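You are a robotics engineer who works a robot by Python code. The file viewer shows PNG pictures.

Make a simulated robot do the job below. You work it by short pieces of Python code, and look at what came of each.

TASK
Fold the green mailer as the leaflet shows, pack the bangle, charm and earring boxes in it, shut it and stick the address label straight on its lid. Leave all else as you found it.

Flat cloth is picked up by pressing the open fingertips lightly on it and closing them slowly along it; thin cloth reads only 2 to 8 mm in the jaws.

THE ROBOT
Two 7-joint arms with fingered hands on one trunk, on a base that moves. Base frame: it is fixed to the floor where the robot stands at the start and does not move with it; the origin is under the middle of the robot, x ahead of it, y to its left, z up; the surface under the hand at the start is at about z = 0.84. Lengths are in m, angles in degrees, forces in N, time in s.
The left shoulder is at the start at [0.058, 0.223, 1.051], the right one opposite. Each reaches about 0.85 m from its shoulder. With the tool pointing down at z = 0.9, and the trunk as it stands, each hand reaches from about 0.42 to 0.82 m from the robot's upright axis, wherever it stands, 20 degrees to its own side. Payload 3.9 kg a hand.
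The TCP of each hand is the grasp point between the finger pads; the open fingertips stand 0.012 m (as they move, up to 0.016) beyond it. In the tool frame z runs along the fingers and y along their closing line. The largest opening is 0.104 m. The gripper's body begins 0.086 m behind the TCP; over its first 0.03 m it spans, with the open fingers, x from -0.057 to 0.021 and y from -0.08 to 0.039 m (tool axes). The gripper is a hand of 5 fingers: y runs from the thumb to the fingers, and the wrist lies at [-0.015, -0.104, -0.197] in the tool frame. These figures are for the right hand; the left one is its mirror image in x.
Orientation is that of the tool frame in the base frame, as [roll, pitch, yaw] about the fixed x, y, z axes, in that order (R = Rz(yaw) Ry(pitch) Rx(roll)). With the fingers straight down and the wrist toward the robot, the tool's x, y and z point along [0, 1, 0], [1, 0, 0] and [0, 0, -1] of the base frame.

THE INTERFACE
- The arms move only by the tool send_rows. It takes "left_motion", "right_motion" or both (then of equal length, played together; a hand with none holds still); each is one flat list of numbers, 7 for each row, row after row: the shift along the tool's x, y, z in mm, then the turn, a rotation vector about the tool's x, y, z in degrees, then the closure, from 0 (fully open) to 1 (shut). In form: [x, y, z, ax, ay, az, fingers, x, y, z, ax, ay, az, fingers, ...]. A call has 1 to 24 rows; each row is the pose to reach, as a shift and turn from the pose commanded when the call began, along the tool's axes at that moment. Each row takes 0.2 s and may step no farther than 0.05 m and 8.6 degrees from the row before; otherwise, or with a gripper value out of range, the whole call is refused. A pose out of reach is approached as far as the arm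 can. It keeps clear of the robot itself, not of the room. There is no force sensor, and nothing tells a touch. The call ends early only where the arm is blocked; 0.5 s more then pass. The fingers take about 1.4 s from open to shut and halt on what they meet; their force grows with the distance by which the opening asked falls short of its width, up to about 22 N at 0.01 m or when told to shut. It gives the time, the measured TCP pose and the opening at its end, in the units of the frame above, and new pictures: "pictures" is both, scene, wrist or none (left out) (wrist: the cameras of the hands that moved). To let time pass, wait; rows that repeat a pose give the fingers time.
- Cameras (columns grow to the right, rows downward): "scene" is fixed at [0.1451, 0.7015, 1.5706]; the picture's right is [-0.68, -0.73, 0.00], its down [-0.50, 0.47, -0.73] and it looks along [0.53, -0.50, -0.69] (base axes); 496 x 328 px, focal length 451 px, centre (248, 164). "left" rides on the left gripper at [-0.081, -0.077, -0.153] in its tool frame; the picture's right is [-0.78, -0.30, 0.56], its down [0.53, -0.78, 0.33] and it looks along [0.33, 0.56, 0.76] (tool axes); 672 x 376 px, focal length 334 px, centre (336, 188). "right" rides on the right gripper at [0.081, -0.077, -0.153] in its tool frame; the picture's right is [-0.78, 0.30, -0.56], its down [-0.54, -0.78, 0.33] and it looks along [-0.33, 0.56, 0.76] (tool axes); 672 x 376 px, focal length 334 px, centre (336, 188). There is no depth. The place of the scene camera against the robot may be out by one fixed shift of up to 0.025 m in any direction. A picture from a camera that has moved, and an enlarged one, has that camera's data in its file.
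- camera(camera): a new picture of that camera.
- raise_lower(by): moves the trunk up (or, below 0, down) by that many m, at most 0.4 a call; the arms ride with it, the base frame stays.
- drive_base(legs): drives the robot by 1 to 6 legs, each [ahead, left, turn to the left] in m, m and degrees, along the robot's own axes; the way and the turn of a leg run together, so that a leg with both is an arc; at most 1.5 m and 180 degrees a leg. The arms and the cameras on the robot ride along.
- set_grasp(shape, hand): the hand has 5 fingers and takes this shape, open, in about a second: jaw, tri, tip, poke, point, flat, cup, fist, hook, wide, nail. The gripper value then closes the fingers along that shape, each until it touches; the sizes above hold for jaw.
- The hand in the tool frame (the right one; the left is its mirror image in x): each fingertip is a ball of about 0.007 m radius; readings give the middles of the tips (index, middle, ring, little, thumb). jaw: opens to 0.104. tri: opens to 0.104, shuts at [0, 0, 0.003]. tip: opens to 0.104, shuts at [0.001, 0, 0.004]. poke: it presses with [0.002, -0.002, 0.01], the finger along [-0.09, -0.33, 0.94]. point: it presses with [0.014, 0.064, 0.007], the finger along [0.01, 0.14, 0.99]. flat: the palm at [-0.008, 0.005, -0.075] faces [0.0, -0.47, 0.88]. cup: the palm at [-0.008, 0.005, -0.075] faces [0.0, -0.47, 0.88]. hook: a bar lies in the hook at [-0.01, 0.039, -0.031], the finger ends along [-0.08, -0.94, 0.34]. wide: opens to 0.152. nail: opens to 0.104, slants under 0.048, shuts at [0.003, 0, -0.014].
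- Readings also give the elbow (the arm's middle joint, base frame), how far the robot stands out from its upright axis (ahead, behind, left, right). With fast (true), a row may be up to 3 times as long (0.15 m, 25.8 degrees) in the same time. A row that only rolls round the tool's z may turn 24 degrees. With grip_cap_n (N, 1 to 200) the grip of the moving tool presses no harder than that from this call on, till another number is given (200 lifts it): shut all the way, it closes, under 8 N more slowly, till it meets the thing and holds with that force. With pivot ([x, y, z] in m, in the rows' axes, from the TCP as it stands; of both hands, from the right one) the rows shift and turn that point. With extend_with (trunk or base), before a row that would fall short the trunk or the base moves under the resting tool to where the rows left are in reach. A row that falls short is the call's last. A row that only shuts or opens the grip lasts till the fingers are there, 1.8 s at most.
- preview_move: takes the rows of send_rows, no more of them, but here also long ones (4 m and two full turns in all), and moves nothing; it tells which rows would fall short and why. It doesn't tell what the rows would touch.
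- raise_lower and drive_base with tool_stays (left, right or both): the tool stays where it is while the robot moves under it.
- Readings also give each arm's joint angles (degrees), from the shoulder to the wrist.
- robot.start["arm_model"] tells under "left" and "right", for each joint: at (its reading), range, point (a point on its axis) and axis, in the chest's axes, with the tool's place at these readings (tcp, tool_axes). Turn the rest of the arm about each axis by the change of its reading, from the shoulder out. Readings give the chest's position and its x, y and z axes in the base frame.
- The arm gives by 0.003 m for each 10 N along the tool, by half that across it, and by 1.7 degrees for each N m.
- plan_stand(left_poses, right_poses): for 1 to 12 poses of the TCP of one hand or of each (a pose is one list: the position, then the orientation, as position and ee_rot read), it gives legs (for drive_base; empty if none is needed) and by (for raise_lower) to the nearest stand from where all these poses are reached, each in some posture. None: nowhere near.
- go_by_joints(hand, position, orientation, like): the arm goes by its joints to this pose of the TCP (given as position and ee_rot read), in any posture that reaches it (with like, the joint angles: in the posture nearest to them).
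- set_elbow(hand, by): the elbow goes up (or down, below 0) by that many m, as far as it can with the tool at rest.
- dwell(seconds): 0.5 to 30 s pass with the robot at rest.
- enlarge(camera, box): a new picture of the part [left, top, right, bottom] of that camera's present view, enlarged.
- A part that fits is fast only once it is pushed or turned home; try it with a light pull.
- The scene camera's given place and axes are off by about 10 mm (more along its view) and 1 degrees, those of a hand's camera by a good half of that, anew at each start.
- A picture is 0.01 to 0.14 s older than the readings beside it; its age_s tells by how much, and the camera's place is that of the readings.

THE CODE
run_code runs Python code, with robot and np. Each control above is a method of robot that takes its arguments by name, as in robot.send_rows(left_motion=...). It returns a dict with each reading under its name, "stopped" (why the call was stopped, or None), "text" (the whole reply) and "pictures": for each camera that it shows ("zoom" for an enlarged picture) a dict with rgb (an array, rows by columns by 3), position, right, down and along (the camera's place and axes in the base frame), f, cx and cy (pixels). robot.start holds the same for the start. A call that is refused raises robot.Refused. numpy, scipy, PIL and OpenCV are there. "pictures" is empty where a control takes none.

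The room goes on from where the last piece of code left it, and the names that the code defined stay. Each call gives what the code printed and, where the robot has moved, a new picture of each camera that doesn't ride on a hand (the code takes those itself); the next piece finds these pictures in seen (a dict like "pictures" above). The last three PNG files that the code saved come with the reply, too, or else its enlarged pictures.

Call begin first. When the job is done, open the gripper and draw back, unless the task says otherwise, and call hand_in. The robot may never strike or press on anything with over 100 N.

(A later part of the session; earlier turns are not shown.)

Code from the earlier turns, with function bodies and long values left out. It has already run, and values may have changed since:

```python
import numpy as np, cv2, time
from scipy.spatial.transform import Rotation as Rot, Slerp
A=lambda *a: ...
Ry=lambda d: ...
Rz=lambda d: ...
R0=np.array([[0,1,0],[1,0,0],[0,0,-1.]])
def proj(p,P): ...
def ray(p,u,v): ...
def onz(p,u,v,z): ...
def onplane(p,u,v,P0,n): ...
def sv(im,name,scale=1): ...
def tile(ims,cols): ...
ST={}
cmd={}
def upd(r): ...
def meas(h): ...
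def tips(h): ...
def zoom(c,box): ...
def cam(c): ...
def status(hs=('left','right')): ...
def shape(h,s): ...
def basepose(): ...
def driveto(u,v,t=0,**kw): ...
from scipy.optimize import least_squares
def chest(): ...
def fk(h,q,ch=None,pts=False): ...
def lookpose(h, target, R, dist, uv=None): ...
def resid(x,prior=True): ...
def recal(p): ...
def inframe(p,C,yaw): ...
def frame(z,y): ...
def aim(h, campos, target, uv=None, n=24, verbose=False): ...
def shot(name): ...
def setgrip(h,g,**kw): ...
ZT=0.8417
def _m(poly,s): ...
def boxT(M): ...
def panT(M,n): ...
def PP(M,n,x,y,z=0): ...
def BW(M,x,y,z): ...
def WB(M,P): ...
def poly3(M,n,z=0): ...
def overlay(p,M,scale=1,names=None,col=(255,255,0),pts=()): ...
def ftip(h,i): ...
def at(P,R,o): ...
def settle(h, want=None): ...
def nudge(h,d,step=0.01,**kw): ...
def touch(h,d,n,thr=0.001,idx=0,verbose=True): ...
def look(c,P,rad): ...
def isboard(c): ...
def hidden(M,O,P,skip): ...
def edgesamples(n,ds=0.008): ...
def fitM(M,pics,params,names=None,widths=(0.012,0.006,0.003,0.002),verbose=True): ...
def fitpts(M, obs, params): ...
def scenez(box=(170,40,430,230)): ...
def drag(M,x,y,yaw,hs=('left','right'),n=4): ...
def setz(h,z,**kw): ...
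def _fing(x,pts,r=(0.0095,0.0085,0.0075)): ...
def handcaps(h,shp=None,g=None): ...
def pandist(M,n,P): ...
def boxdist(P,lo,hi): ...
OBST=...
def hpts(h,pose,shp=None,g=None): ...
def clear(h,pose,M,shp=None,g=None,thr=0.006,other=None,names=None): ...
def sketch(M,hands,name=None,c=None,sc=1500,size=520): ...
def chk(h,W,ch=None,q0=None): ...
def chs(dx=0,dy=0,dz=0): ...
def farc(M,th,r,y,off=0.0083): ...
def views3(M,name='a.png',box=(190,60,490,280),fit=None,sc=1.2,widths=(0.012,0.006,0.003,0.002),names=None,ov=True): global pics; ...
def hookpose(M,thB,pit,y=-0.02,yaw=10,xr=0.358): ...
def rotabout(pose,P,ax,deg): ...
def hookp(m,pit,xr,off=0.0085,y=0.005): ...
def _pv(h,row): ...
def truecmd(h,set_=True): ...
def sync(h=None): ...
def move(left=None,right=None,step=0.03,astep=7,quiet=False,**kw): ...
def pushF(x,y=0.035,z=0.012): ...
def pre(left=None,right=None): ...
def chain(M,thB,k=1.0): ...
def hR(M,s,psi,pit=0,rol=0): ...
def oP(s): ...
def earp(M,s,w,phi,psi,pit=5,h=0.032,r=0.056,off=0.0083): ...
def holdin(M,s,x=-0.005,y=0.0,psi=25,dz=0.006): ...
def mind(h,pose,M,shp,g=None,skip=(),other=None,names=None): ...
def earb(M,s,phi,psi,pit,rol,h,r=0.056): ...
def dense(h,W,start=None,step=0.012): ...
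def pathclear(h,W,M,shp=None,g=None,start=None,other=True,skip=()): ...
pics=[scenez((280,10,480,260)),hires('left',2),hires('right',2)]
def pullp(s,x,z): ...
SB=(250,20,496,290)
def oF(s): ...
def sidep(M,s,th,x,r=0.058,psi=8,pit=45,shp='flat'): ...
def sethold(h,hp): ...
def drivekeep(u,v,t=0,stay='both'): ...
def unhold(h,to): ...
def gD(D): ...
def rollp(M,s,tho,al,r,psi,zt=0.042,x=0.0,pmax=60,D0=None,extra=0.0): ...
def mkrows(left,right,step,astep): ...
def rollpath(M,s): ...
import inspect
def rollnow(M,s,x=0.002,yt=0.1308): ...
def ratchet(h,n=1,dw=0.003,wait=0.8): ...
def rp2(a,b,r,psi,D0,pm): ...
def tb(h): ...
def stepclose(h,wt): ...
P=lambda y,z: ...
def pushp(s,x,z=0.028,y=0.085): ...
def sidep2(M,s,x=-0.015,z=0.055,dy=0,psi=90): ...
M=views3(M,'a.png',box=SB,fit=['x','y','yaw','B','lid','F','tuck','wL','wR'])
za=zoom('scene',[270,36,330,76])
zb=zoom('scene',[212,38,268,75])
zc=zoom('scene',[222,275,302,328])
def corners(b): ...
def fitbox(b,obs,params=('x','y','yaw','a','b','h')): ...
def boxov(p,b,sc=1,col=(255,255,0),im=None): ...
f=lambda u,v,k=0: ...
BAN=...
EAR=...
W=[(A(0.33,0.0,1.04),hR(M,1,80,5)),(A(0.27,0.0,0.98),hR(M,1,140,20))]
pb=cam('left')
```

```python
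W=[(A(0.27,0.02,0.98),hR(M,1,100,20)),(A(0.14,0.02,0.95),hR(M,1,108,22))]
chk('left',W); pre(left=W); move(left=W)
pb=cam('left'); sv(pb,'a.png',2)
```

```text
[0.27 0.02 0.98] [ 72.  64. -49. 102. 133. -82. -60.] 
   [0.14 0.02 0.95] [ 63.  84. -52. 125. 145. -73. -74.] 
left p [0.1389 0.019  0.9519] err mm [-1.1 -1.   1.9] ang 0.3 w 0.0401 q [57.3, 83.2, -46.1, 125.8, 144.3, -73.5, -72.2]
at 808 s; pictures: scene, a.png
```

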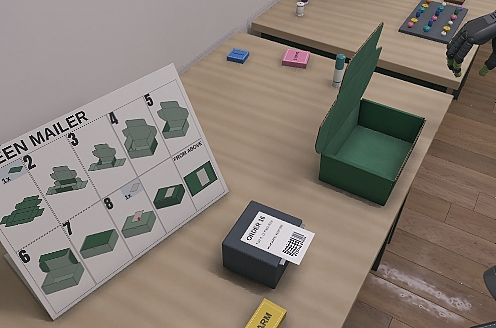

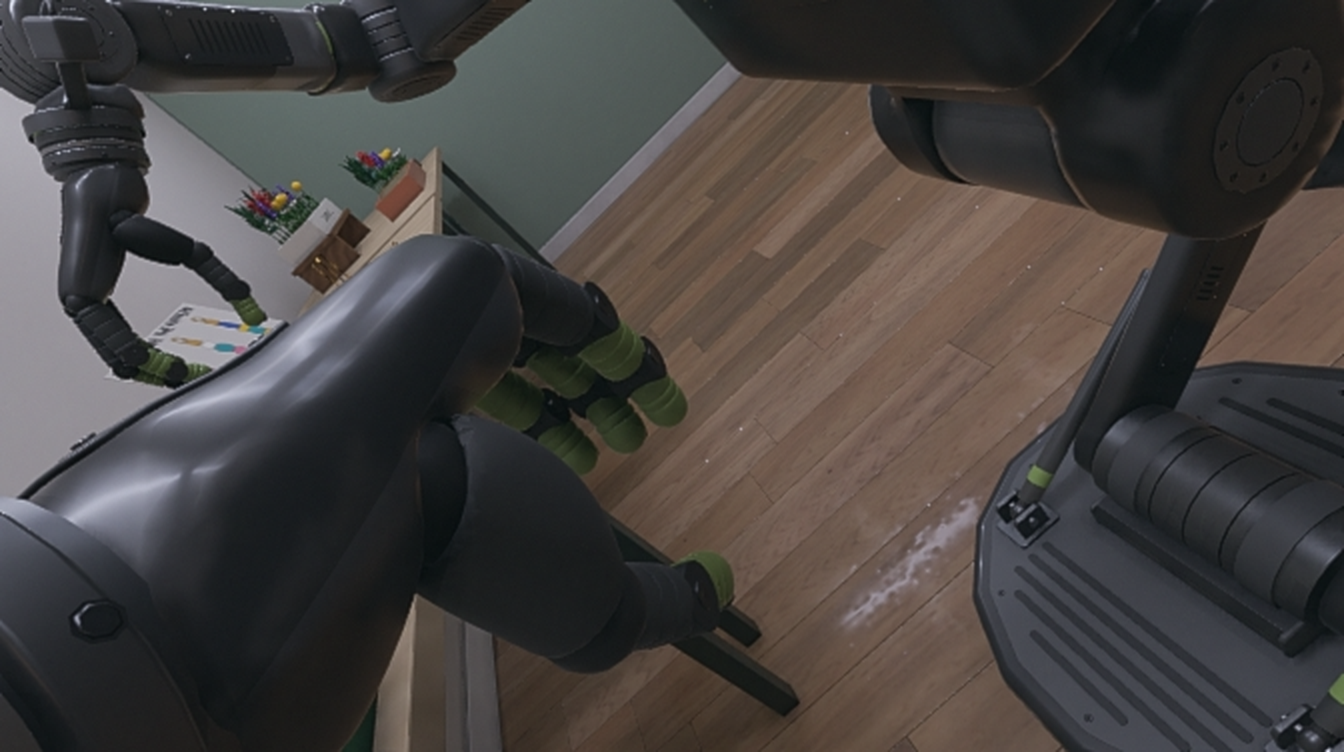

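```python
b=basepose(); print(b,pb['position'])
print('legs',np.round(onz(pb,790/2,708/2,0),3),np.round(onz(pb,752/2,640/2,0),3))
for z_ in(0.15,0.2,0.25): print(z_,[np.round(onz(pb,u/2,v/2,z_)[:2]-b[:2],2).tolist() for u,v in[(1230,365),(1050,425),(985,520),(977,600),(1003,680),(1065,745)]])
for yy in(-0.10,0,0.10): print('y',yy,[np.round(onplane(pb,u/2,v/2,A(0,b[1]+yy,0),A(0,1,0))-A(b[0],b[1],0),2).tolist() for u,v in[(680,0),(740,74),(872,100),(885,160),(1030,85),(1270,120),(1200,238)]])
```

```text
[-0.1286 -0.1901  0.2   ] [0.1027 0.1692 1.0665]
legs [ 0.445 -0.552  0.   ] [ 0.447 -0.715  0.   ]
0.15 [[-0.25, -0.2], [-0.06, -0.32], [0.12, -0.28], [0.21, -0.19], [0.26, -0.09], [0.26, 0.0]]
0.2 [[-0.23, -0.17], [-0.04, -0.28], [0.12, -0.24], [0.21, -0.16], [0.26, -0.07], [0.26, 0.02]]
0.25 [[-0.2, -0.14], [-0.03, -0.25], [0.13, -0.21], [0.21, -0.13], [0.26, -0.04], [0.25, 0.04]]
y -0.1 [[0.09, -0.1, 1.0], [0.09, -0.1, 0.93], [0.02, -0.1, 0.85], [0.04, -0.1, 0.81], [-0.09, -0.1, 0.77], [-0.28, -0.1, 0.56], [-0.18, -0.1, 0.5]]
y 0 [[0.12, 0.0, 1.01], [0.12, 0.0, 0.96], [0.07, 0.0, 0.9], [0.08, -0.0, 0.86], [-0.02, 0.0, 0.83], [-0.17, 0.0, 0.67], [-0.09, 0.0, 0.63]]
y 0.1 [[0.15, 0.1, 1.03], [0.15, 0.1, 0.99], [0.11, 0.1, 0.95], [0.12, 0.1, 0.92], [0.05, 0.1, 0.9], [-0.06, 0.1, 0.78], [-0.0, 0.1, 0.75]]
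at 808 s; pictures: none, as the robot has not moved
```

```python
W=[(A(0.26,0.03,1.0),hR(M,1,80,10),0),(A(0.33,0.02,1.06),Rz(-20)@R0,0)]
Wr=[(A(0.33,-0.40,1.06),Rz(30)@R0,0)]
pre(left=W,right=Wr); move(left=W,right=Wr)
driveto(-0.12,0.07,0)
status()
print(pathclear('left',[(A(0.47,0.36,1.02),Rz(-5)@R0)],M))
move(left=(A(0.47,0.37,1.02),Rz(-5)@R0))
pc=cam('left'); sv(pc,'a.png',2)
```

```text
left p [0.3299 0.0187 1.0606] err mm [-0.1 -1.3  0.6] ang 0.2 w 0.0972 q [98.2, 56.1, -56.9, 116.8, 82.2, -91.5, 38.3]
right p [ 0.3299 -0.3997  1.0591] err mm [-0.1  0.3 -0.9] ang 0.2 w 0.0981 q [101.4, 59.3, -61.8, 114.5, 88.9, -85.0, 26.4]
left true-cmd mm [0.3 0.2 0.4] deg 0.12
right true-cmd mm [ 0.5 -1.   1. ] deg 0.10
base [-0.1199  0.0745  0.    ] None
left p [0.3373 0.2805 1.0603] err mm [-0.3 -0.2 -0.4] ang 0.1 w 0.0972 q [98.3, 56.1, -56.9, 116.8, 82.2, -91.6, 38.3]
right p [ 0.3389 -0.1368  1.0589] err mm [-0.5  1.  -1. ] ang 0.1 w 0.0981 q [101.5, 59.2, -61.7, 114.3, 89.2, -85.1, 26.4]
path clearance 144.0 mm charm mid2
0.14400017868275697
left p [0.469  0.3702 1.0188] err mm [-1.   0.2 -1.2] ang 0.1 w 0.0972 q [93.3, 51.8, -60.7, 90.7, 68.8, -84.5, 29.0]
at 817 s; pictures: scene, a.png
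```

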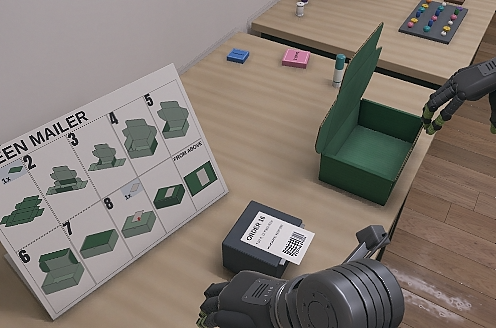

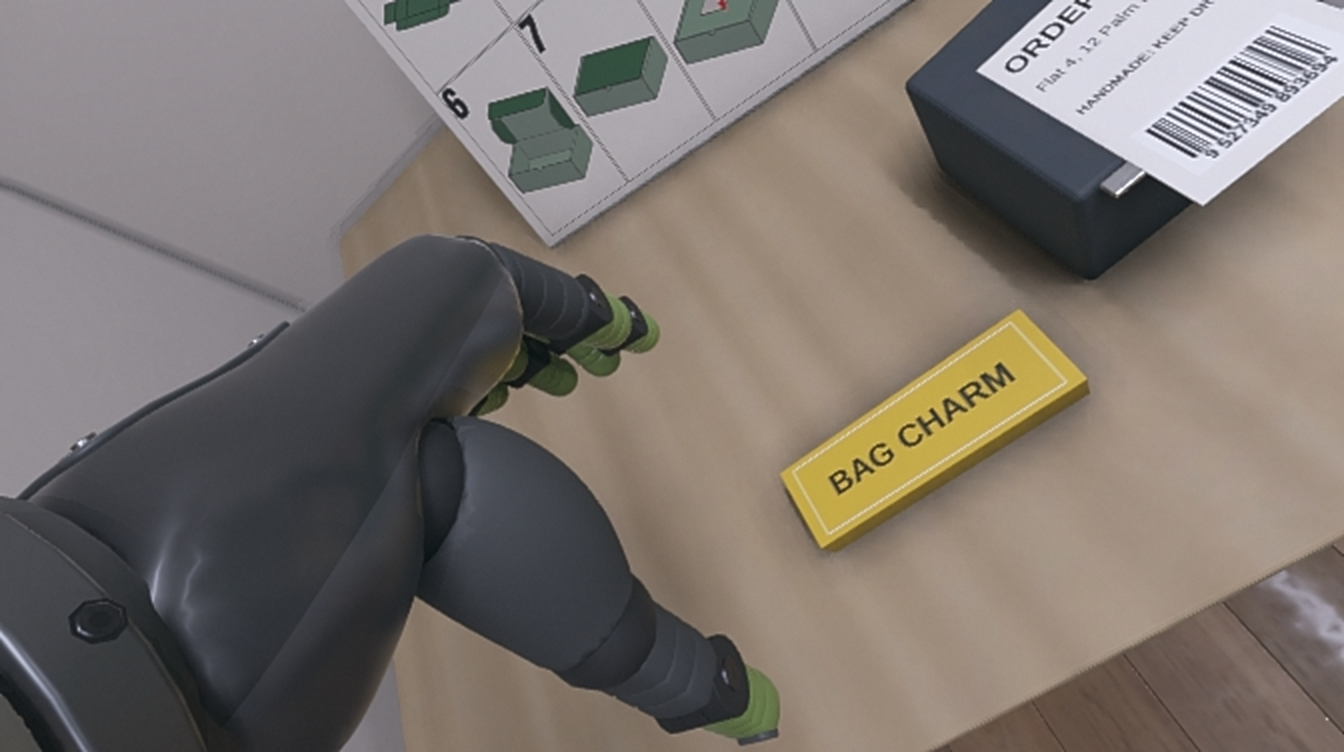

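```python
CHA=fitbox(dict(x=0.51,y=0.31,yaw=0,a=0.044,b=0.14,h=0.014),[(pc,780/2,474/2,'flt'),(pc,1020/2,309/2,'frt'),(pc,1089/2,378/2,'nrt'),(pc,822/2,547/2,'nlt'),(pc,831/2,552/2,'nlb'),(pc,1087/2,393/2,'nrb'),(zc,*f(1507,171,2),'frt'),(zc,*f(1671,265,2),'nrt')])
zz=zoom('left',[370,140,570,290]); zl=zoom('left',[470,0,672,120]); sv(tile([boxov(zz,CHA),zl],2),'a.png')
print(OBST)
```

```text
{'x': 0.5065, 'y': 0.3139, 'yaw': -0.4501, 'a': 0.0436, 'b': 0.1395, 'h': 0.0205} [1.1 2.3 2.3 1.3 1.9 2.3 3.6 3.3]
{'table': ((0.394, -0.592, 0.8), (1.105, 0.9, 0.841)), 'printer': ((0.52, 0.093, 0.84), (0.642, 0.217, 0.919)), 'stick': ((0.683, -0.478, 0.84), (0.709, -0.452, 0.945)), 'leaflet': ((0.73, 0.03, 0.84), (1.0, 0.5, 1.1)), 'table2': ((0.39, -1.5, 0.8), (1.1, -0.63, 0.88)), 'label': ((0.495, 0.11, 0.915), (0.53, 0.19, 0.921)), 'charm': ((0.47, 0.27, 0.84), (0.53, 0.42, 0.865))}
at 819 s; pictures: a.png
```

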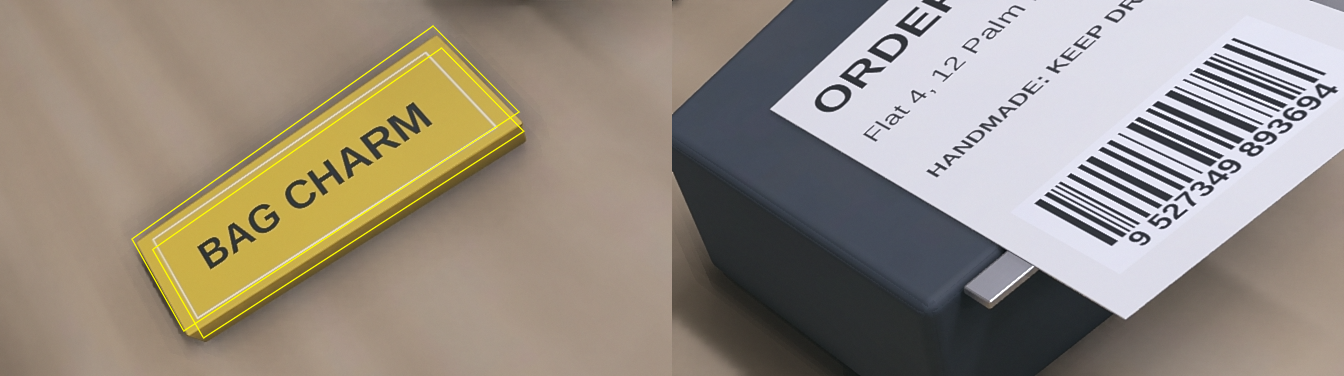

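```python
CHA=fitbox(CHA,[(pc,780/2,474/2,'flt'),(pc,1020/2,309/2,'frt'),(pc,1089/2,378/2,'nrt'),(pc,822/2,547/2,'nlt'),(pc,831/2,552/2,'nlb'),(pc,1087/2,393/2,'nrb')])
OBST.pop('charm')
Rg=Rz(CHA['yaw'])@R0; gC=1-0.066/0.104
def grab(b,h,R,z=0.0095,dx=0): 
    s=1 if h=='left' else -1
    return at(A(b['x'],b['y'],ZT+z),R,A(dx*s,0,0.004))
G=grab(CHA,'left',Rg,dx=0.003)
W=[(G[0]+A(0,0,0.06),Rg,gC),(G[0]+A(0,0,0.025),Rg,gC)]
pathclear('left',W,M,g=gC); print(clear('left',G,M,g=gC,thr=0.02)); pre(left=W+[G]); move(left=W)
pc2=cam('left'); sv(boxov(pc2,CHA,2),'a.png'); print(np.round(tips('left'),4))
```

```text
{'x': 0.5067, 'y': 0.3145, 'yaw': -1.1868, 'a': 0.0441, 'b': 0.1398, 'h': 0.0157} [0.2 0.3 1.1 0.8 0.7 1.4]
path clearance 28.1 mm table th2
{'table': 'th2:3 mid2:3 idx2:3'}
left p [0.5088 0.311  0.8795] err mm [ 2.2 -0.5 -0.7] ang 0.2 w 0.0654 q [82.2, 43.9, -69.3, 88.3, 54.8, -71.7, 41.9]
[[0.5529 0.3043 0.8737]
 [0.5473 0.3212 0.8761]
 [0.5503 0.3371 0.8787]
 [0.5542 0.3517 0.8921]
 [0.4762 0.3115 0.8767]]
at 823 s; pictures: scene, a.png
```

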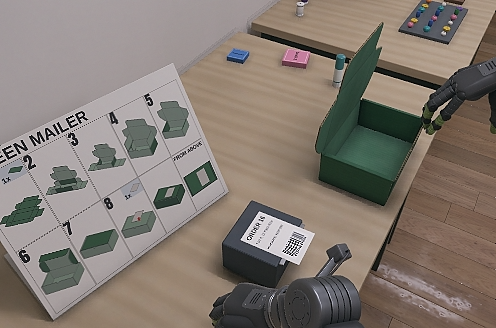

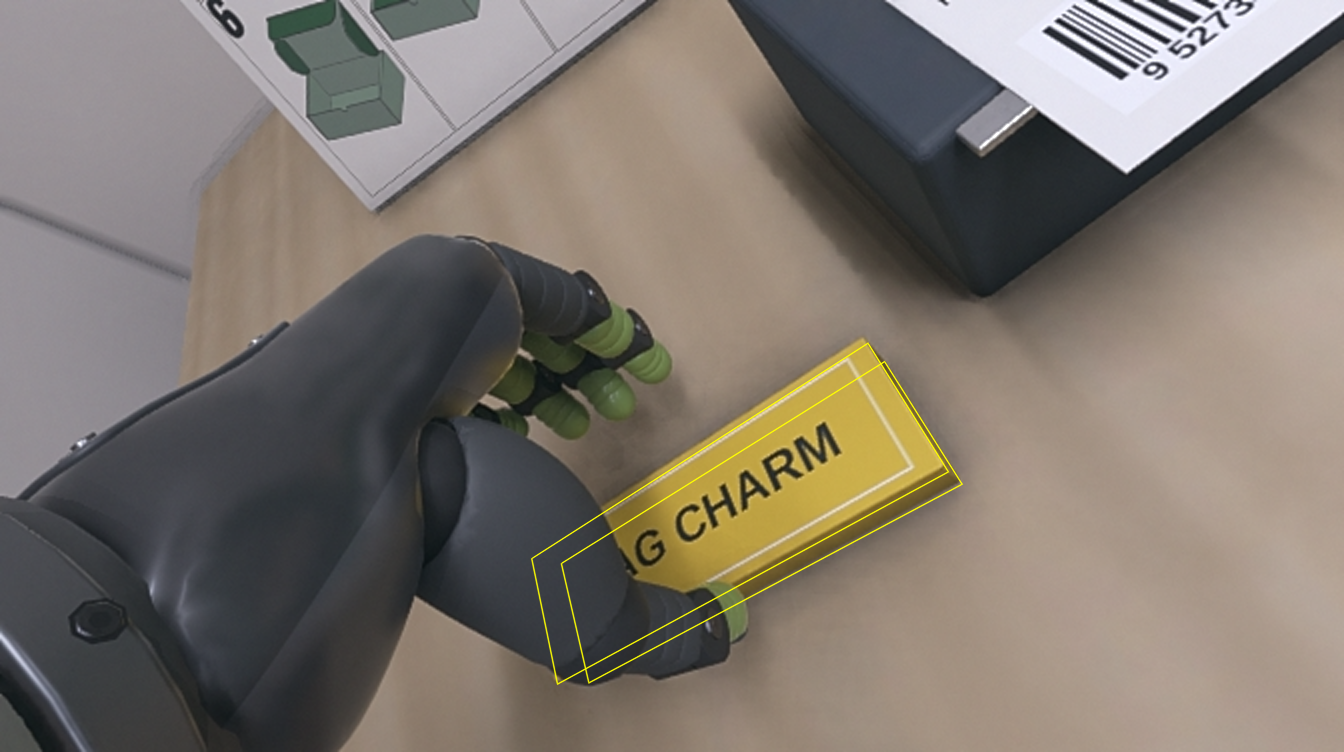

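```python
move(left=[(G[0]+A(-0.006,0,0.02),Rg),(G[0]+A(-0.005,0,0.0),Rg)],step=0.01); print(np.round(tips('left')-A(0,0,ZT),4))
move(left=(G[0]+A(-0.003,0,0),Rg,1),grip_cap_n=10); upd(robot.dwell(seconds=0.6)); print(ST['left_width'],np.round(tips('left')-A(0,0,ZT),4))
pG=meas('left')
move(left=(G[0]+A(-0.003,0,0.04),Rg),step=0.01)
pc3=cam('left'); sv(pc3,'a.png',2); print(ST['left_width'])
```

```text
left p [0.502  0.3116 0.854 ] err mm [ 0.4  0.1 -1.2] ang 0.2 w 0.0664 q [79.4, 44.5, -69.7, 89.4, 52.7, -69.6, 43.3]
[[0.5416 0.3054 0.0084]
 [0.5422 0.3221 0.009 ]
 [0.5435 0.3377 0.0115]
 [0.5445 0.3524 0.0252]
 [0.4609 0.3126 0.0086]]
left p [0.5036 0.311  0.8555] err mm [ 0.  -0.5  0.3] ang 0.2 w 0.0503 q [79.5, 44.4, -69.6, 89.0, 52.8, -69.6, 43.0]
0.041 [[0.5295 0.3051 0.0094]
 [0.5295 0.3218 0.0097]
 [0.5278 0.3376 0.0127]
 [0.5268 0.3531 0.0259]
 [0.4722 0.3117 0.0108]]
left p [0.5043 0.3111 0.8945] err mm [ 0.6 -0.4 -0.7] ang 0.2 w 0.0374 q [83.0, 44.1, -67.7, 89.3, 55.5, -74.0, 41.6]
0.0374
at 827 s; pictures: scene, a.png
```

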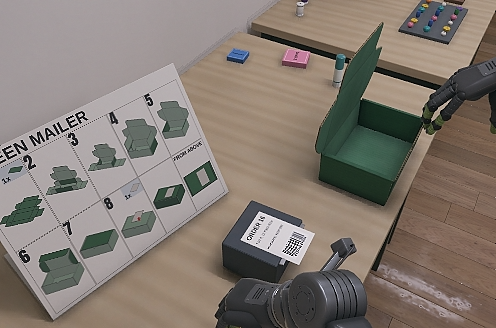

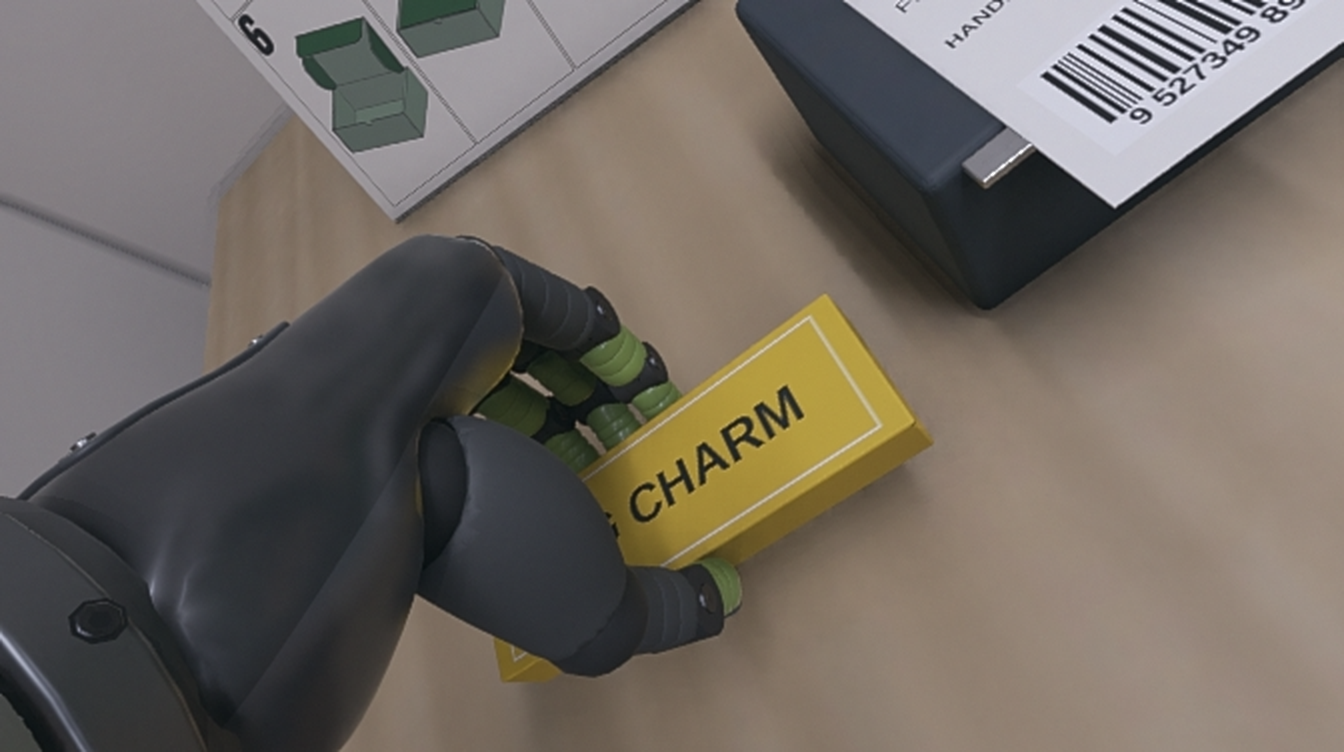

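```python
def fit6(b,obs,p0,R0_):
    L={k+l:A(sx*b['a']/2,sy*b['b']/2,b['h']*((l=='t')-0.5)) for k,sx,sy in(('fl',1,1),('fr',1,-1),('nr',-1,-1),('nl',-1,1)) for l in 'tb'}
    def res(x):
        R=Rot.from_rotvec(np.radians(x[3:])).as_matrix()@R0_; out=[]
        for p,u,v,k in obs:
            o,d=ray(p,u,v); e=p0+x[:3]/1000+R@L[k]-o; out+=list((e-d*(e@d))*1000)
        return np.concatenate([out,x*0.02])
    s=least_squares(res,np.zeros(6)); print(np.round(s.x,1),np.round(np.linalg.norm(s.fun[:-6].reshape(-1,3),axis=1),1))
    return p0+s.x[:3]/1000,Rot.from_rotvec(np.radians(s.x[3:])).as_matrix()@R0_
pI,RI=fit6(CHA,[(pc3,826/2,294/2,'frt'),(pc3,917/2,421/2,'nrt'),(pc3,934/2,443/2,'nrb'),(pc3,503/2,683/2,'nlb')],A(CHA['x']-0.004,CHA['y'],ZT+0.048),Rz(CHA['yaw']))
print(pI,np.round((tips('left')-pI)@RI,4))
upd(robot.dwell(seconds=1.5)); print(ST['left_width'],np.round((tips('left')-pI)@RI,4))
sv(tile([zoom('left',[230,120,490,350]),zoom('scene',[180,230,380,328])],2),'a.png')
```

```text
[1.1 0.  9.  5.5 2.  2.1] [1.  0.1 0.9 0.3]
[0.5038 0.3145 0.8987] [[ 0.0262 -0.011  -0.0066]
 [ 0.0265  0.0061 -0.0087]
 [ 0.0254  0.0212 -0.0052]
 [ 0.0239  0.0387  0.005 ]
 [-0.0301 -0.0046 -0.0081]]
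0.038 [[ 0.0267 -0.0114 -0.0061]
 [ 0.0269  0.0057 -0.0082]
 [ 0.0257  0.0226 -0.0055]
 [ 0.0244  0.0383  0.0056]
 [-0.0296 -0.005  -0.0075]]
at 829 s; pictures: scene, a.png
```

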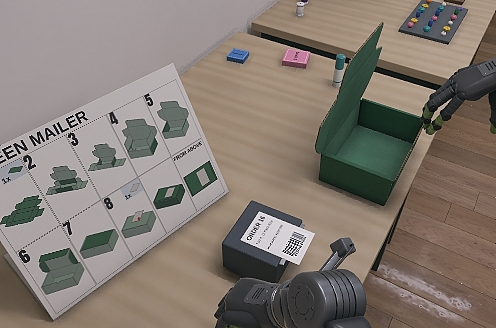

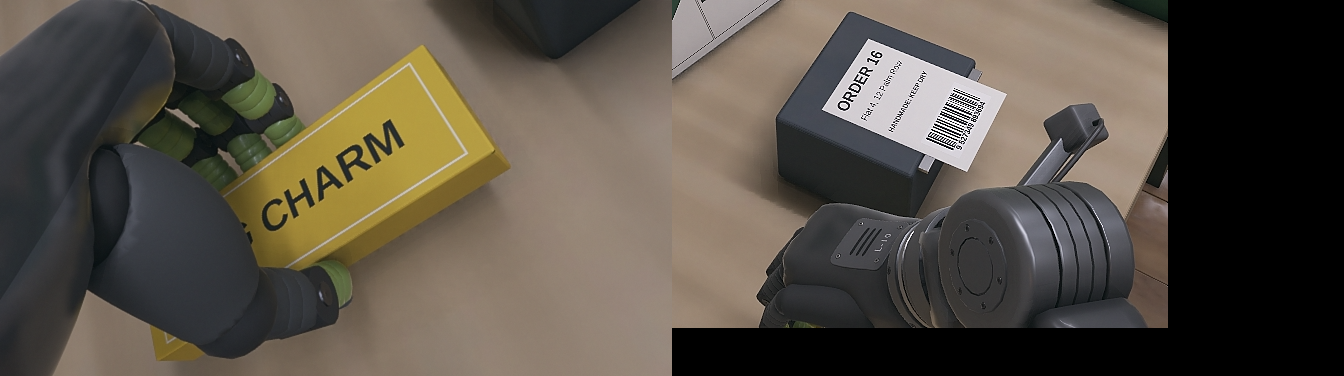

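```python
p,R=meas('left'); IT=(R.T@(pI-p),R.T@RI); print(IT[0])
move(left=[(cmd['left'][0]+A(-0.02,0,0.10),Rg),(A(0.35,0.29,1.05),Rz(-10)@R0)],step=0.025)
driveto(-0.11,-0.33,0)
M=views3(M,'a.png',box=SB,fit=['x','y','yaw','B','lid','F','tuck'])
Rp=Rz(M['yaw'])@R0
for xc in(0.0,0.005,0.01,0.015):
    Pp=(BW(M,xc,0,0.0026+0.008)-Rp@A(IT[0][0],IT[0][1],0.004),Rp); print(xc,clear('left',Pp,M,g=0.45,thr=0.012))
chk('left',[Pp]);print(ST['left_width'])
```

```text
[ 0.0039 -0.001  -0.0037]
left p [0.3511 0.2912 1.0499] err mm [ 1.1  1.2 -0.1] ang 0.4 w 0.038 q [96.6, 54.9, -57.1, 116.8, 75.6, -95.0, 46.8]
left true-cmd mm [-1.3  0.2  0.2] deg 0.06
right true-cmd mm [-0.2  1.3  0.5] deg 0.21
base [-0.1149 -0.3248 -0.2   ] None
fit {'x': 0.5014, 'y': -0.21, 'yaw': 0.6, 'B': 86.5, 'lid': 7.8, 'F': 85.2, 'tuck': 2.7} n 300 med 0.88 {'F': 24, 'B': 0, 'lid': 0, 'tuck': 35}
0.0 {'base': 'th2:1 mid2:1 idx2:1', 'table': 'th2:4 mid2:4 idx2:4'}
0.005 {'base': 'th2:1 mid2:1 idx2:1', 'B': 'mid1:8 mid0:8', 'table': 'th2:4 mid2:4 idx2:4'}
0.01 {'base': 'th2:1 mid2:1 idx2:1', 'B': 'mid1:3 mid0:3 ring1:8', 'table': 'th2:4 mid2:4 idx2:4'}
0.015 {'base': 'th2:1 mid2:1 idx2:1', 'B': 'mid1:-2 mid0:-2 ring1:3', 'lid': 'mid0:9', 'table': 'th2:4 mid2:4 idx2:4'}
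   [ 0.517 -0.214  0.856] [ 82.  29. -74.  86.  46. -76.  57.] 
0.0375
at 834 s; pictures: scene, a.png
```

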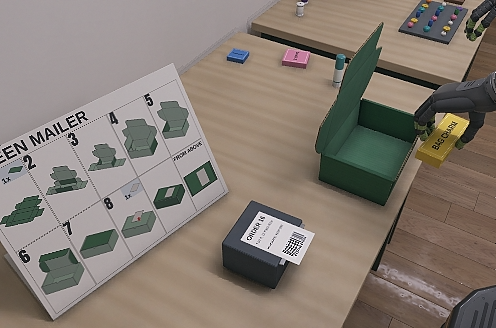

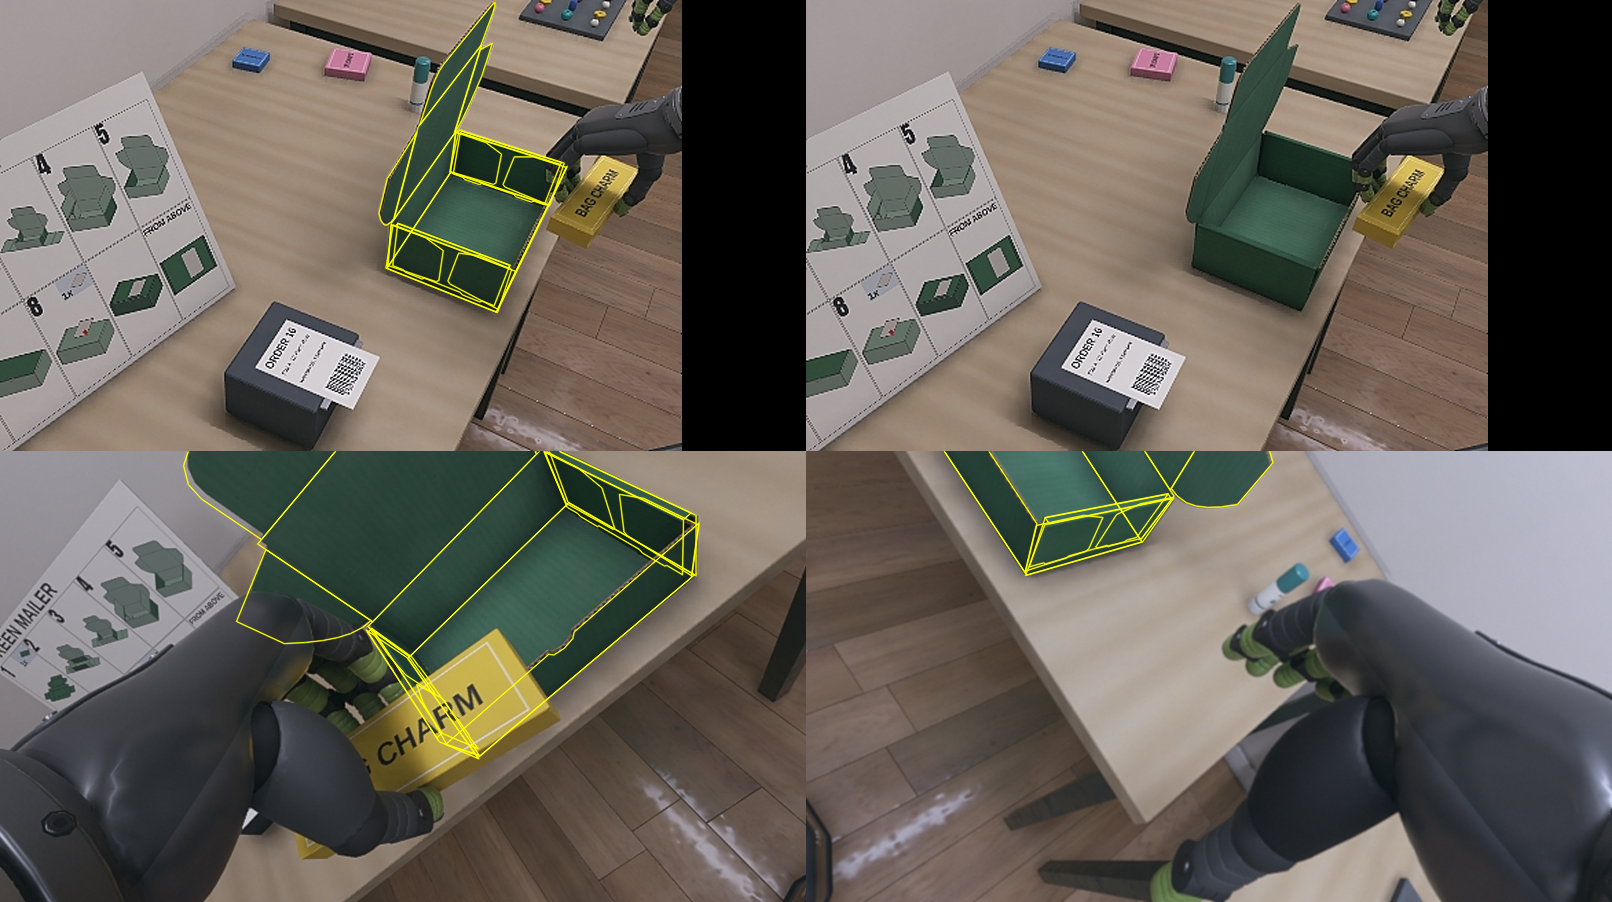

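```python
Rp=Rz(M['yaw']-2)@R0
Pp=BW(M,0.0,0,0.0026+0.007)-Rp@A(IT[0][0],IT[0][1],0.004)
W=[(Pp+A(-0.04,0,0.16),Rp),(Pp+A(-0.01,0,0.11),Rp),(Pp+A(-0.003,0,0.03),Rp)]
pathclear('left',W,M,g=0.5); pre(left=W+[(Pp,Rp)]); move(left=W,step=0.02); move(left=(Pp,Rp),step=0.008); print(tb('left'))
setgrip('left',1-0.058/0.104,grip_cap_n=200); upd(robot.dwell(seconds=0.5)); print(tb('left'))
move(left=[(Pp+A(-0.002,0,0.03),Rp),(Pp+A(-0.015,0,0.105),Rp)],step=0.015)
M=views3(M,'a.png',box=SB,fit=['x','y','yaw'])
```

```text
path clearance 17.7 mm lid mid0
left p [ 0.4987 -0.2142  0.884 ] err mm [-0.6 -0.2 -1.3] ang 0.3 w 0.0377 q [84.9, 31.1, -73.4, 91.8, 49.0, -79.6, 56.9]
left p [ 0.5016 -0.2158  0.857 ] err mm [-0.6 -1.9  1.7] ang 0.3 w 0.0383 q [82.2, 30.6, -74.2, 90.4, 46.4, -76.9, 57.4]
[[0.0252, -0.0121, 0.0109], [0.026, 0.0046, 0.0106], [0.0251, 0.02, 0.015], [-0.0291, -0.005, 0.0124]]
[[0.036, -0.0131, 0.009], [0.0377, 0.0038, 0.0097], [0.039, 0.02, 0.0125], [-0.0351, -0.0052, 0.0098]]
left p [ 0.4876 -0.2142  0.9608] err mm [ 0.4 -0.3  0.5] ang 0.3 w 0.057 q [91.8, 30.9, -69.5, 93.3, 55.0, -87.5, 55.4]
fit {'x': 0.5015, 'y': -0.2098, 'yaw': 0.7} n 272 med 0.87 {}
at 844 s; pictures: scene, a.png
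```

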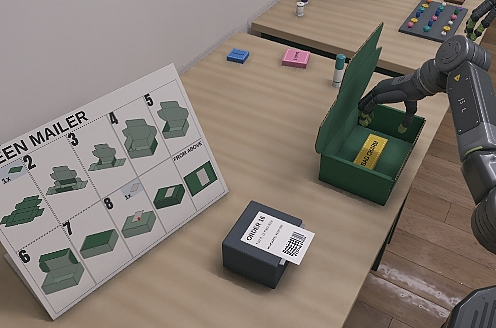

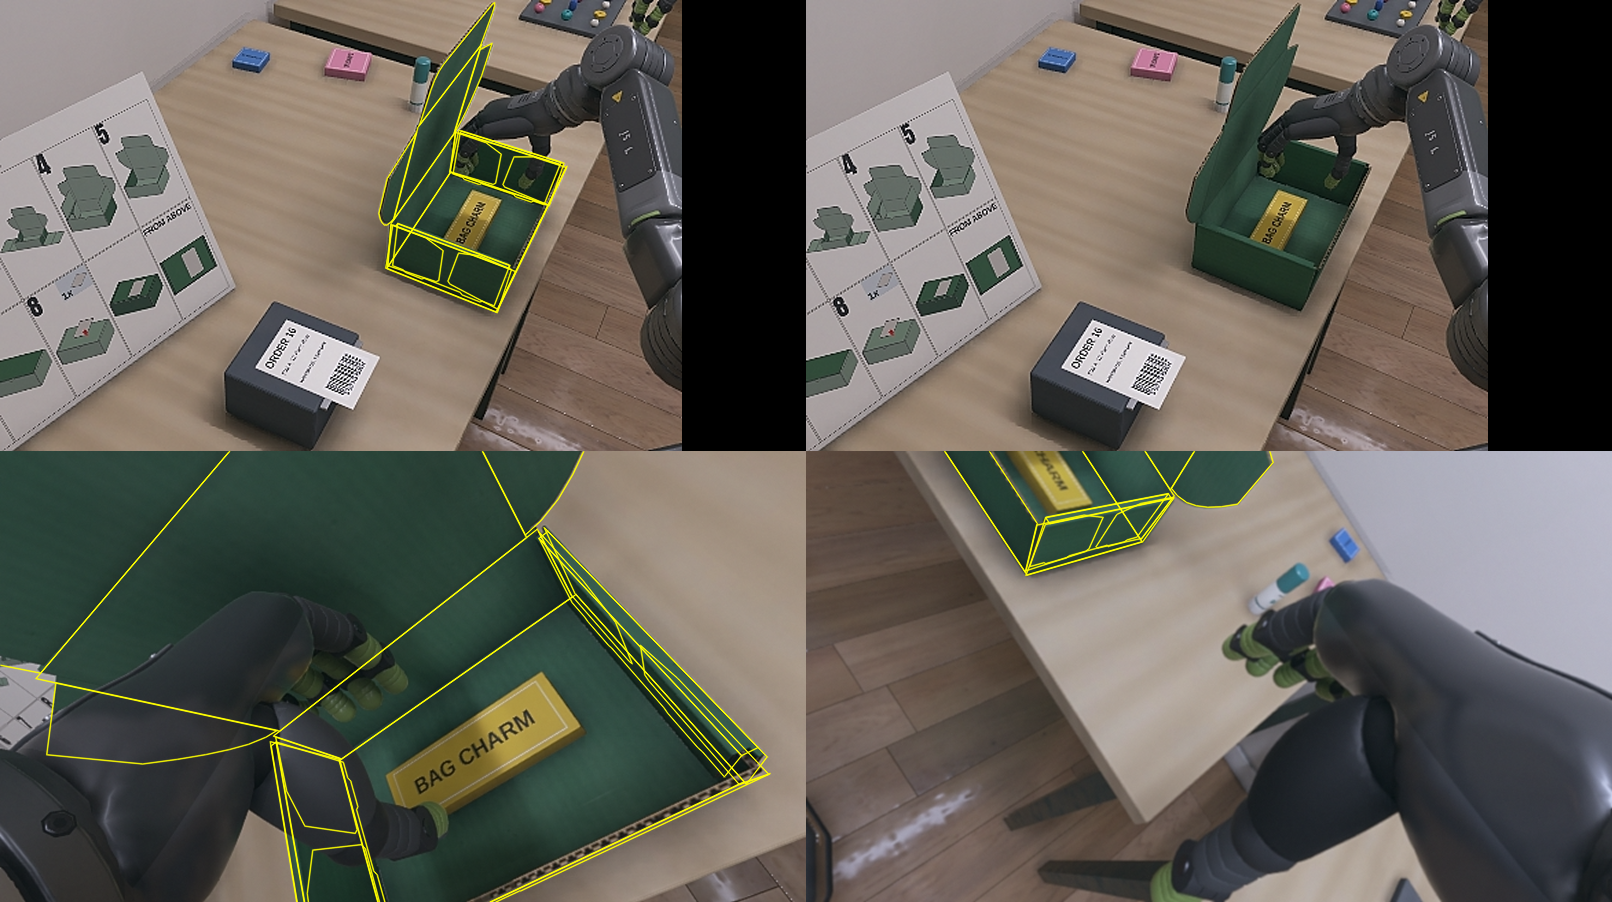

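```python
pl=pics[1]
for u,v in[(541,672),(585,728),(388,775)]: print(np.round(WB(M,onz(pl,u/1.2,(v-451)/1.2,ZT+0.018)),4))
Rq=Rz(M['yaw'])@Ry(-17)@R0
q=lambda x,z=0.0115: at(BW(M,x,0.0,z),Rq,A(0.011,0.006,0.004))
W=[q(-0.035,0.105),q(-0.036,0.05),q(-0.038)]
for w in W+[q(0.012)]: print(clear('left',w,M,g=1,thr=0.012))
```

```text
[ 0.0308 -0.0707  0.018 ]
[-0.0165 -0.073   0.018 ]
[0.0287 0.0678 0.018 ]
{}
{'F': 'th1:-2 th0:-2 th2:11'}
{'base': 'th2:-1 mid2:2 idx2:3', 'F': 'th0:-11 th1:-9 th2:6', 'table': 'th2:2 mid2:5 idx2:6'}
{'base': 'th2:-1 mid2:2 idx2:3', 'table': 'th2:2 mid2:5 idx2:6'}
at 844 s; pictures: none, as the robot has not moved
```

```python
best=[]
for psi in(20,30,40,50,60,70):
  for pit in(0,8,16):
    for rol in(-10,0,10,20):
        Rq=hR(M,1,psi,pit,rol)
        q=lambda x,z=0.0115: at(BW(M,x,-0.001,z),Rq,A(-0.002,0.004,0.004))
        d=[]
        for w in(q(-0.028),q(0.017)):
            P_,r_,N_=hpts('left',w,'poke',0); d.append(min((pandist(M,n,P_)-r_).min() for n in('F','B','lid','iL','iR','tuck')))
        fd=Rq@A(0.09,-0.33,0.94)
        best.append((round(min(d)*1000,1),psi,pit,rol,np.round(fd,2).tolist()))
for b in sorted(best,reverse=True)[:14]: print(b)
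```

```text
(np.float64(11.2), 70, 0, -10, [0.12, 0.4, -0.91])
(np.float64(11.1), 70, 8, -10, [0.17, 0.27, -0.95])
(np.float64(8.1), 60, 16, 0, [0.05, 0.1, -0.99])
(np.float64(8.0), 70, 16, -10, [0.22, 0.15, -0.96])
(np.float64(7.7), 60, 0, -10, [0.05, 0.41, -0.91])
(np.float64(5.2), 50, 8, 0, [-0.06, 0.21, -0.98])
(np.float64(5.0), 70, 16, 0, [0.06, 0.09, -0.99])
(np.float64(4.9), 20, 0, 20, [-0.39, -0.11, -0.91])
(np.float64(4.5), 60, 8, -10, [0.12, 0.3, -0.95])
(np.float64(3.9), 50, 16, 10, [-0.1, -0.01, -1.0])
(np.float64(3.2), 30, 8, 20, [-0.29, -0.12, -0.95])
(np.float64(3.1), 40, 16, 20, [-0.21, -0.16, -0.97])
(np.float64(3.0), 50, 0, -10, [-0.02, 0.41, -0.91])
(np.float64(2.9), 60, 8, 0, [-0.02, 0.21, -0.98])
at 844 s; pictures: none, as the robot has not moved
```

```python
Rq=hR(M,1,65,13,-5)
move(left=[(BW(M,-0.03,0.01,0.13),hR(M,1,20,5)),(BW(M,-0.03,0.0,0.12),Rq)]); shape('left','poke'); o=ftip('left',0); print(o)
q=lambda x,z=0.012: at(BW(M,x,-0.0015,z),Rq,o)
W=[q(-0.030,0.06),q(-0.031,0.025),q(-0.031)]
pathclear('left',W+[q(0.018)],M,skip=('base','table')); pre(left=W+[q(0.018)]); move(left=W,step=0.012); print(tb('left')[0])
move(left=q(0.0),step=0.006); pa=cam('left'); print(tb('left')[0])
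move(left=q(0.017),step=0.006); print(tb('left')[0])
move(left=[q(0.012),q(0.0,0.04),q(-0.02,0.11)],step=0.015)
M=views3(M,'a.png',box=SB,fit=['x','y','yaw'])
```

```text
left p [ 0.4729 -0.2101  0.9609] err mm [ 1.4  0.  -0.8] ang 0.3 w 0.057 q [81.6, 41.6, -58.4, 89.4, 92.9, -62.6, -25.3]
[-0.0021  0.0039  0.0041]
Traceback (most recent call last):
  File "code134", line 5, in <module>
    pathclear('left',W+[q(0.018)],M,skip=('base','table')); pre(left=W+[q(0.018)]); move(left=W,step=0.012); print(tb('left')[0])
    ~~~~~~~~~^^^^^^^^^^^^^^^^^^^^^^^^^^^^^^^^^^^^^^^^^^^^^
  File "code69", line 14, in pathclear
    d=min((mind(h,w,M,shp,g,other=oth,skip=skip) for w in dense(h,W,start)),key=lambda t:t[0]); print('path clearance %.1f mm'%(d[0]*1000),d[1],d[2]); return d[0]
  File "code69", line 14, in <genexpr>
    d=min((mind(h,w,M,shp,g,other=oth,skip=skip) for w in dense(h,W,start)),key=lambda t:t[0]); print('path clearance %.1f mm'%(d[0]*1000),d[1],d[2]); return d[0]
           ~~~~^^^^^^^^^^^^^^^^^^^^^^^^^^^^^^^^^
  File "code64", line 9, in mind
    for pn,parts in skip:
        ^^^^^^^^
ValueError: too many values to unpack (expected 2)
at 848 s; pictures: scene
```

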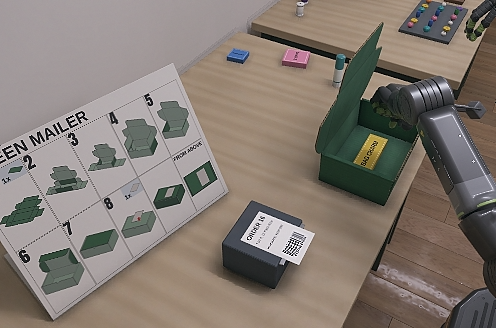

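```python
pathclear('left',W+[q(0.018)],M); pre(left=W+[q(0.018)]); move(left=W,step=0.012); print(tb('left')[0])
move(left=q(0.0),step=0.006); pa=cam('left'); print(tb('left')[0])
move(left=q(0.017),step=0.006); print(tb('left')[0])
move(left=[q(0.012),q(0.0,0.04),q(-0.02,0.11)],step=0.015)
M=views3(M,'a.png',box=SB,fit=['x','y','yaw'])
```

```text
path clearance 2.8 mm base idx2
left p [ 0.4704 -0.2058  0.8571] err mm [0.3 0.8 0.1] ang 0.3 w 0.0 q [70.6, 42.8, -61.0, 89.4, 90.1, -52.7, -31.7]
[-0.0326, 0.0021, 0.0122]
left p [ 0.5006 -0.2057  0.8572] err mm [-0.6  0.5  0.2] ang 0.3 w 0.0 q [72.2, 38.4, -60.2, 80.5, 92.0, -54.5, -37.1]
[-0.0024, 0.0018, 0.0123]
left p [ 0.5171 -0.2064  0.8569] err mm [-1.  -0.4 -0.1] ang 0.1 w 0.0 q [73.1, 35.9, -59.7, 75.5, 92.9, -55.4, -40.2]
[0.0141, 0.001, 0.012]
left p [ 0.4818 -0.2055  0.9551] err mm [0.7 1.  0.1] ang 0.2 w 0.0 q [81.0, 40.9, -58.2, 87.0, 93.2, -62.5, -27.6]
fit {'x': 0.5016, 'y': -0.2106, 'yaw': 0.6} n 326 med 0.85 {}
at 856 s; pictures: scene, a.png
```

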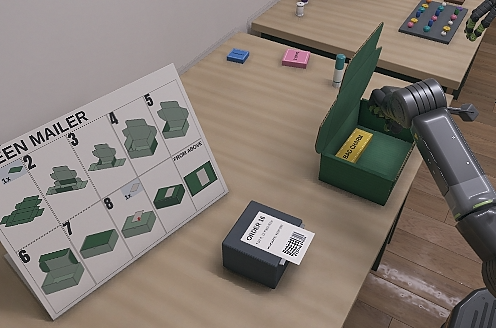

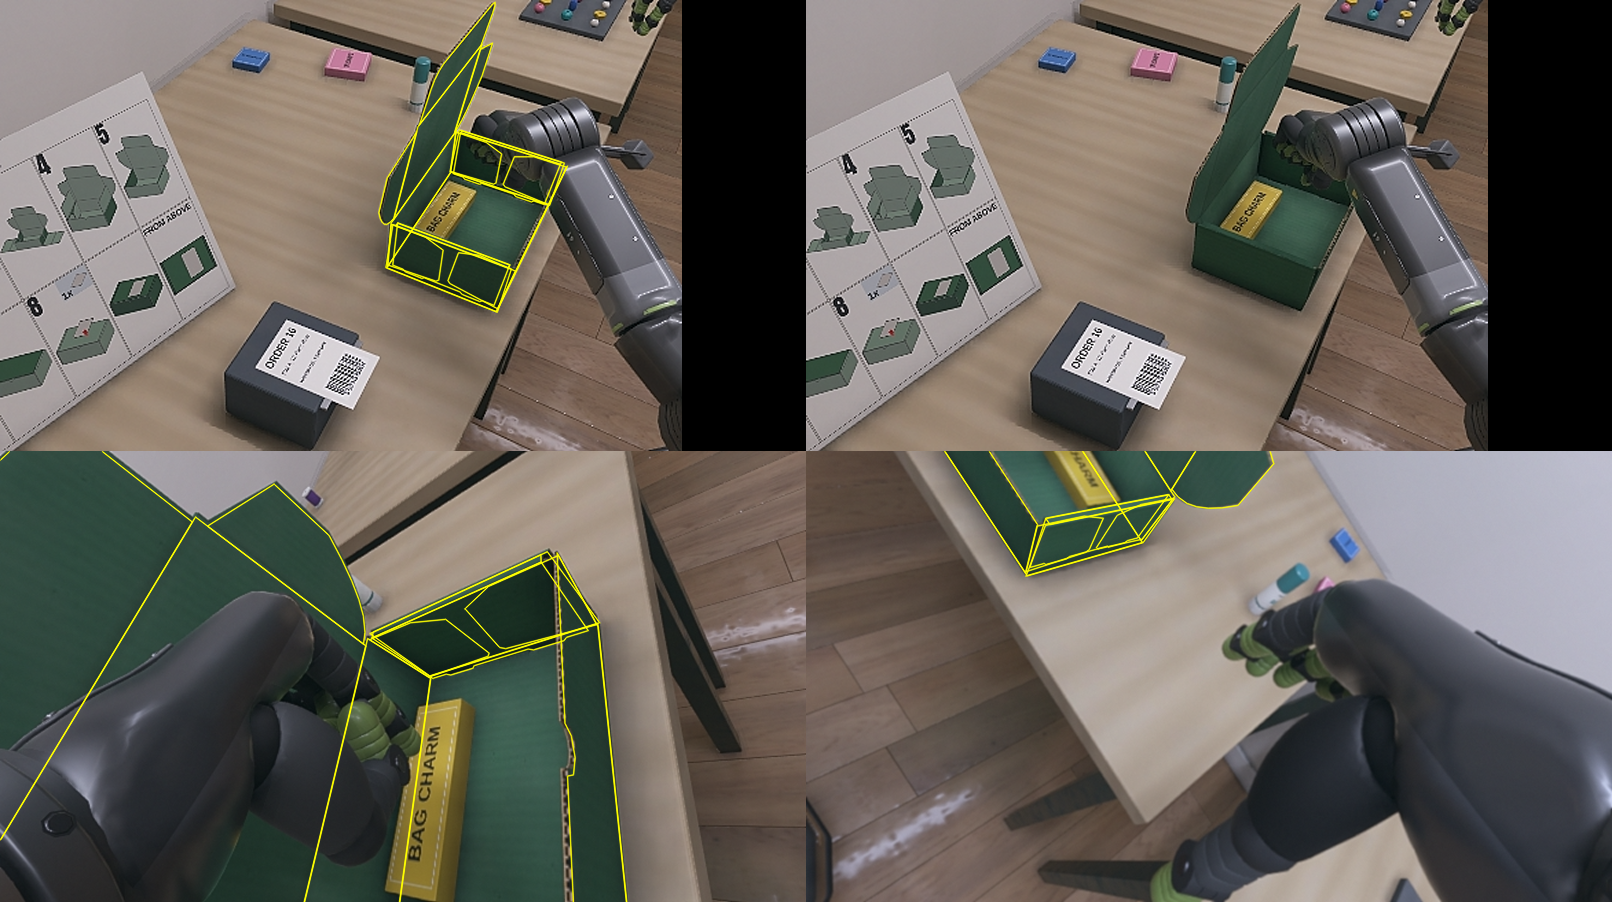

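```python
pl=pics[1]
for u,v in[(461,699),(418,703),(437,900),(386,891)]: print(np.round(WB(M,onz(pl,u/1.2,(v-451)/1.2,ZT+0.018)),4))
b=basepose()
W=[(BW(M,-0.08,0.03,0.19),hR(M,1,60,5)),(A(b[0]+0.38,b[1]+0.26,1.06),hR(M,1,60,5)),(A(b[0]+0.22,b[1]+0.24,1.05),hR(M,1,80,8))]
chk('left',W); pre(left=W); move(left=W); shape('left','jaw')
cp,cR=chest(); b=basepose(); CH0=(Rz(-b[2])@(cp-A(b[0],b[1],0)),Rz(-b[2])@cR); print(CH0)
def chb(u,v,t): return A(u,v,0)+Rz(t)@CH0[0],Rz(t)@CH0[1]
for bb,st in((BAN,[(0.08,-0.30,10),(0.12,-0.30,10),(0.15,-0.28,20)]),(EAR,[(0.15,-0.27,20),(0.18,-0.25,25),(0.20,-0.24,30)])):
    for s_ in st:
        Rg=Rz(bb['yaw'])@R0; G=grab(bb,'right',Rg); print(s_); q_=chk('right',[(G[0]+A(0,0,0.06),Rg),G],chb(*s_)); print('    elbow',np.round(fk('right',q_,chb(*s_),True)[2][3],3))
```

```text
[ 0.0242 -0.0765  0.018 ]
[ 0.0705 -0.0831  0.018 ]
[0.0284 0.0633 0.018 ]
[0.0742 0.0627 0.018 ]
   [ 0.421 -0.181  1.032] [ 92.  45. -58.  94.  96. -77. -11.] 
   [ 0.265 -0.065  1.06 ] [ 91.  79. -51. 118. 117. -79. -15.] 
   [ 0.105 -0.085  1.05 ] [  43.   57.   26.  138.  133. -107.   -2.] 
left p [ 0.1043 -0.0835  1.0517] err mm [-0.8  1.3  1.7] ang 0.2 w 0.0 q [87.4, 103.3, -43.1, 137.3, 147.4, -75.9, -36.2]
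(array([ 0.0109, -0.0037,  1.0876]), array([[ 0.9921, -0.0049,  0.1258],
       [ 0.0048,  1.    ,  0.001 ],
       [-0.1258, -0.0003,  0.9921]]))
(0.08, -0.3, 10)
   [ 0.853 -0.524  0.915] [ 93.  38. -72.  48.  75. -62.   4.] 
   [ 0.853 -0.524  0.855] [ 87.  38. -73.  48.  74. -56.   4.] 
    elbow [ 0.466 -0.649  1.041]
(0.12, -0.3, 10)
   [ 0.853 -0.524  0.915] [ 91.  46. -72.  66.  72. -64.  13.] 
   [ 0.853 -0.524  0.855] [ 85.  46. -73.  66.  70. -58.  14.] 
    elbow [ 0.482 -0.692  1.037]
(0.15, -0.28, 20)
   [ 0.853 -0.524  0.915] [ 87.  71. -71.  85.  74. -64.  20.] 
   [ 0.853 -0.524  0.855] [ 80.  71. -73.  85.  72. -55.  22.] 
    elbow [ 0.495 -0.719  1.052]
(0.15, -0.27, 20)
   [ 1.015 -0.444  0.915] [ 98.  24. -61.   8.  66. -56.  -9.] SHORT 0.004 1.3
   [ 1.015 -0.444  0.855] [ 92.  24. -61.   7.  68. -51.  -9.] SHORT 0.005 1.3
    elbow [ 0.603 -0.472  1.066]
(0.18, -0.25, 25)
   [ 1.015 -0.444  0.915] [ 93.  51. -72.  46.  71. -62.  11.] 
   [ 1.015 -0.444  0.855] [ 86.  51. -73.  46.  72. -55.  12.] 
    elbow [ 0.623 -0.56   1.047]
(0.2, -0.24, 30)
   [ 1.015 -0.444  0.915] [ 89.  66. -71.  62.  71. -63.  17.] 
   [ 1.015 -0.444  0.855] [ 83.  66. -72.  62.  72. -55.  19.] 
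    elbow [ 0.632 -0.588  1.05 ]
at 861 s; pictures: scene
```

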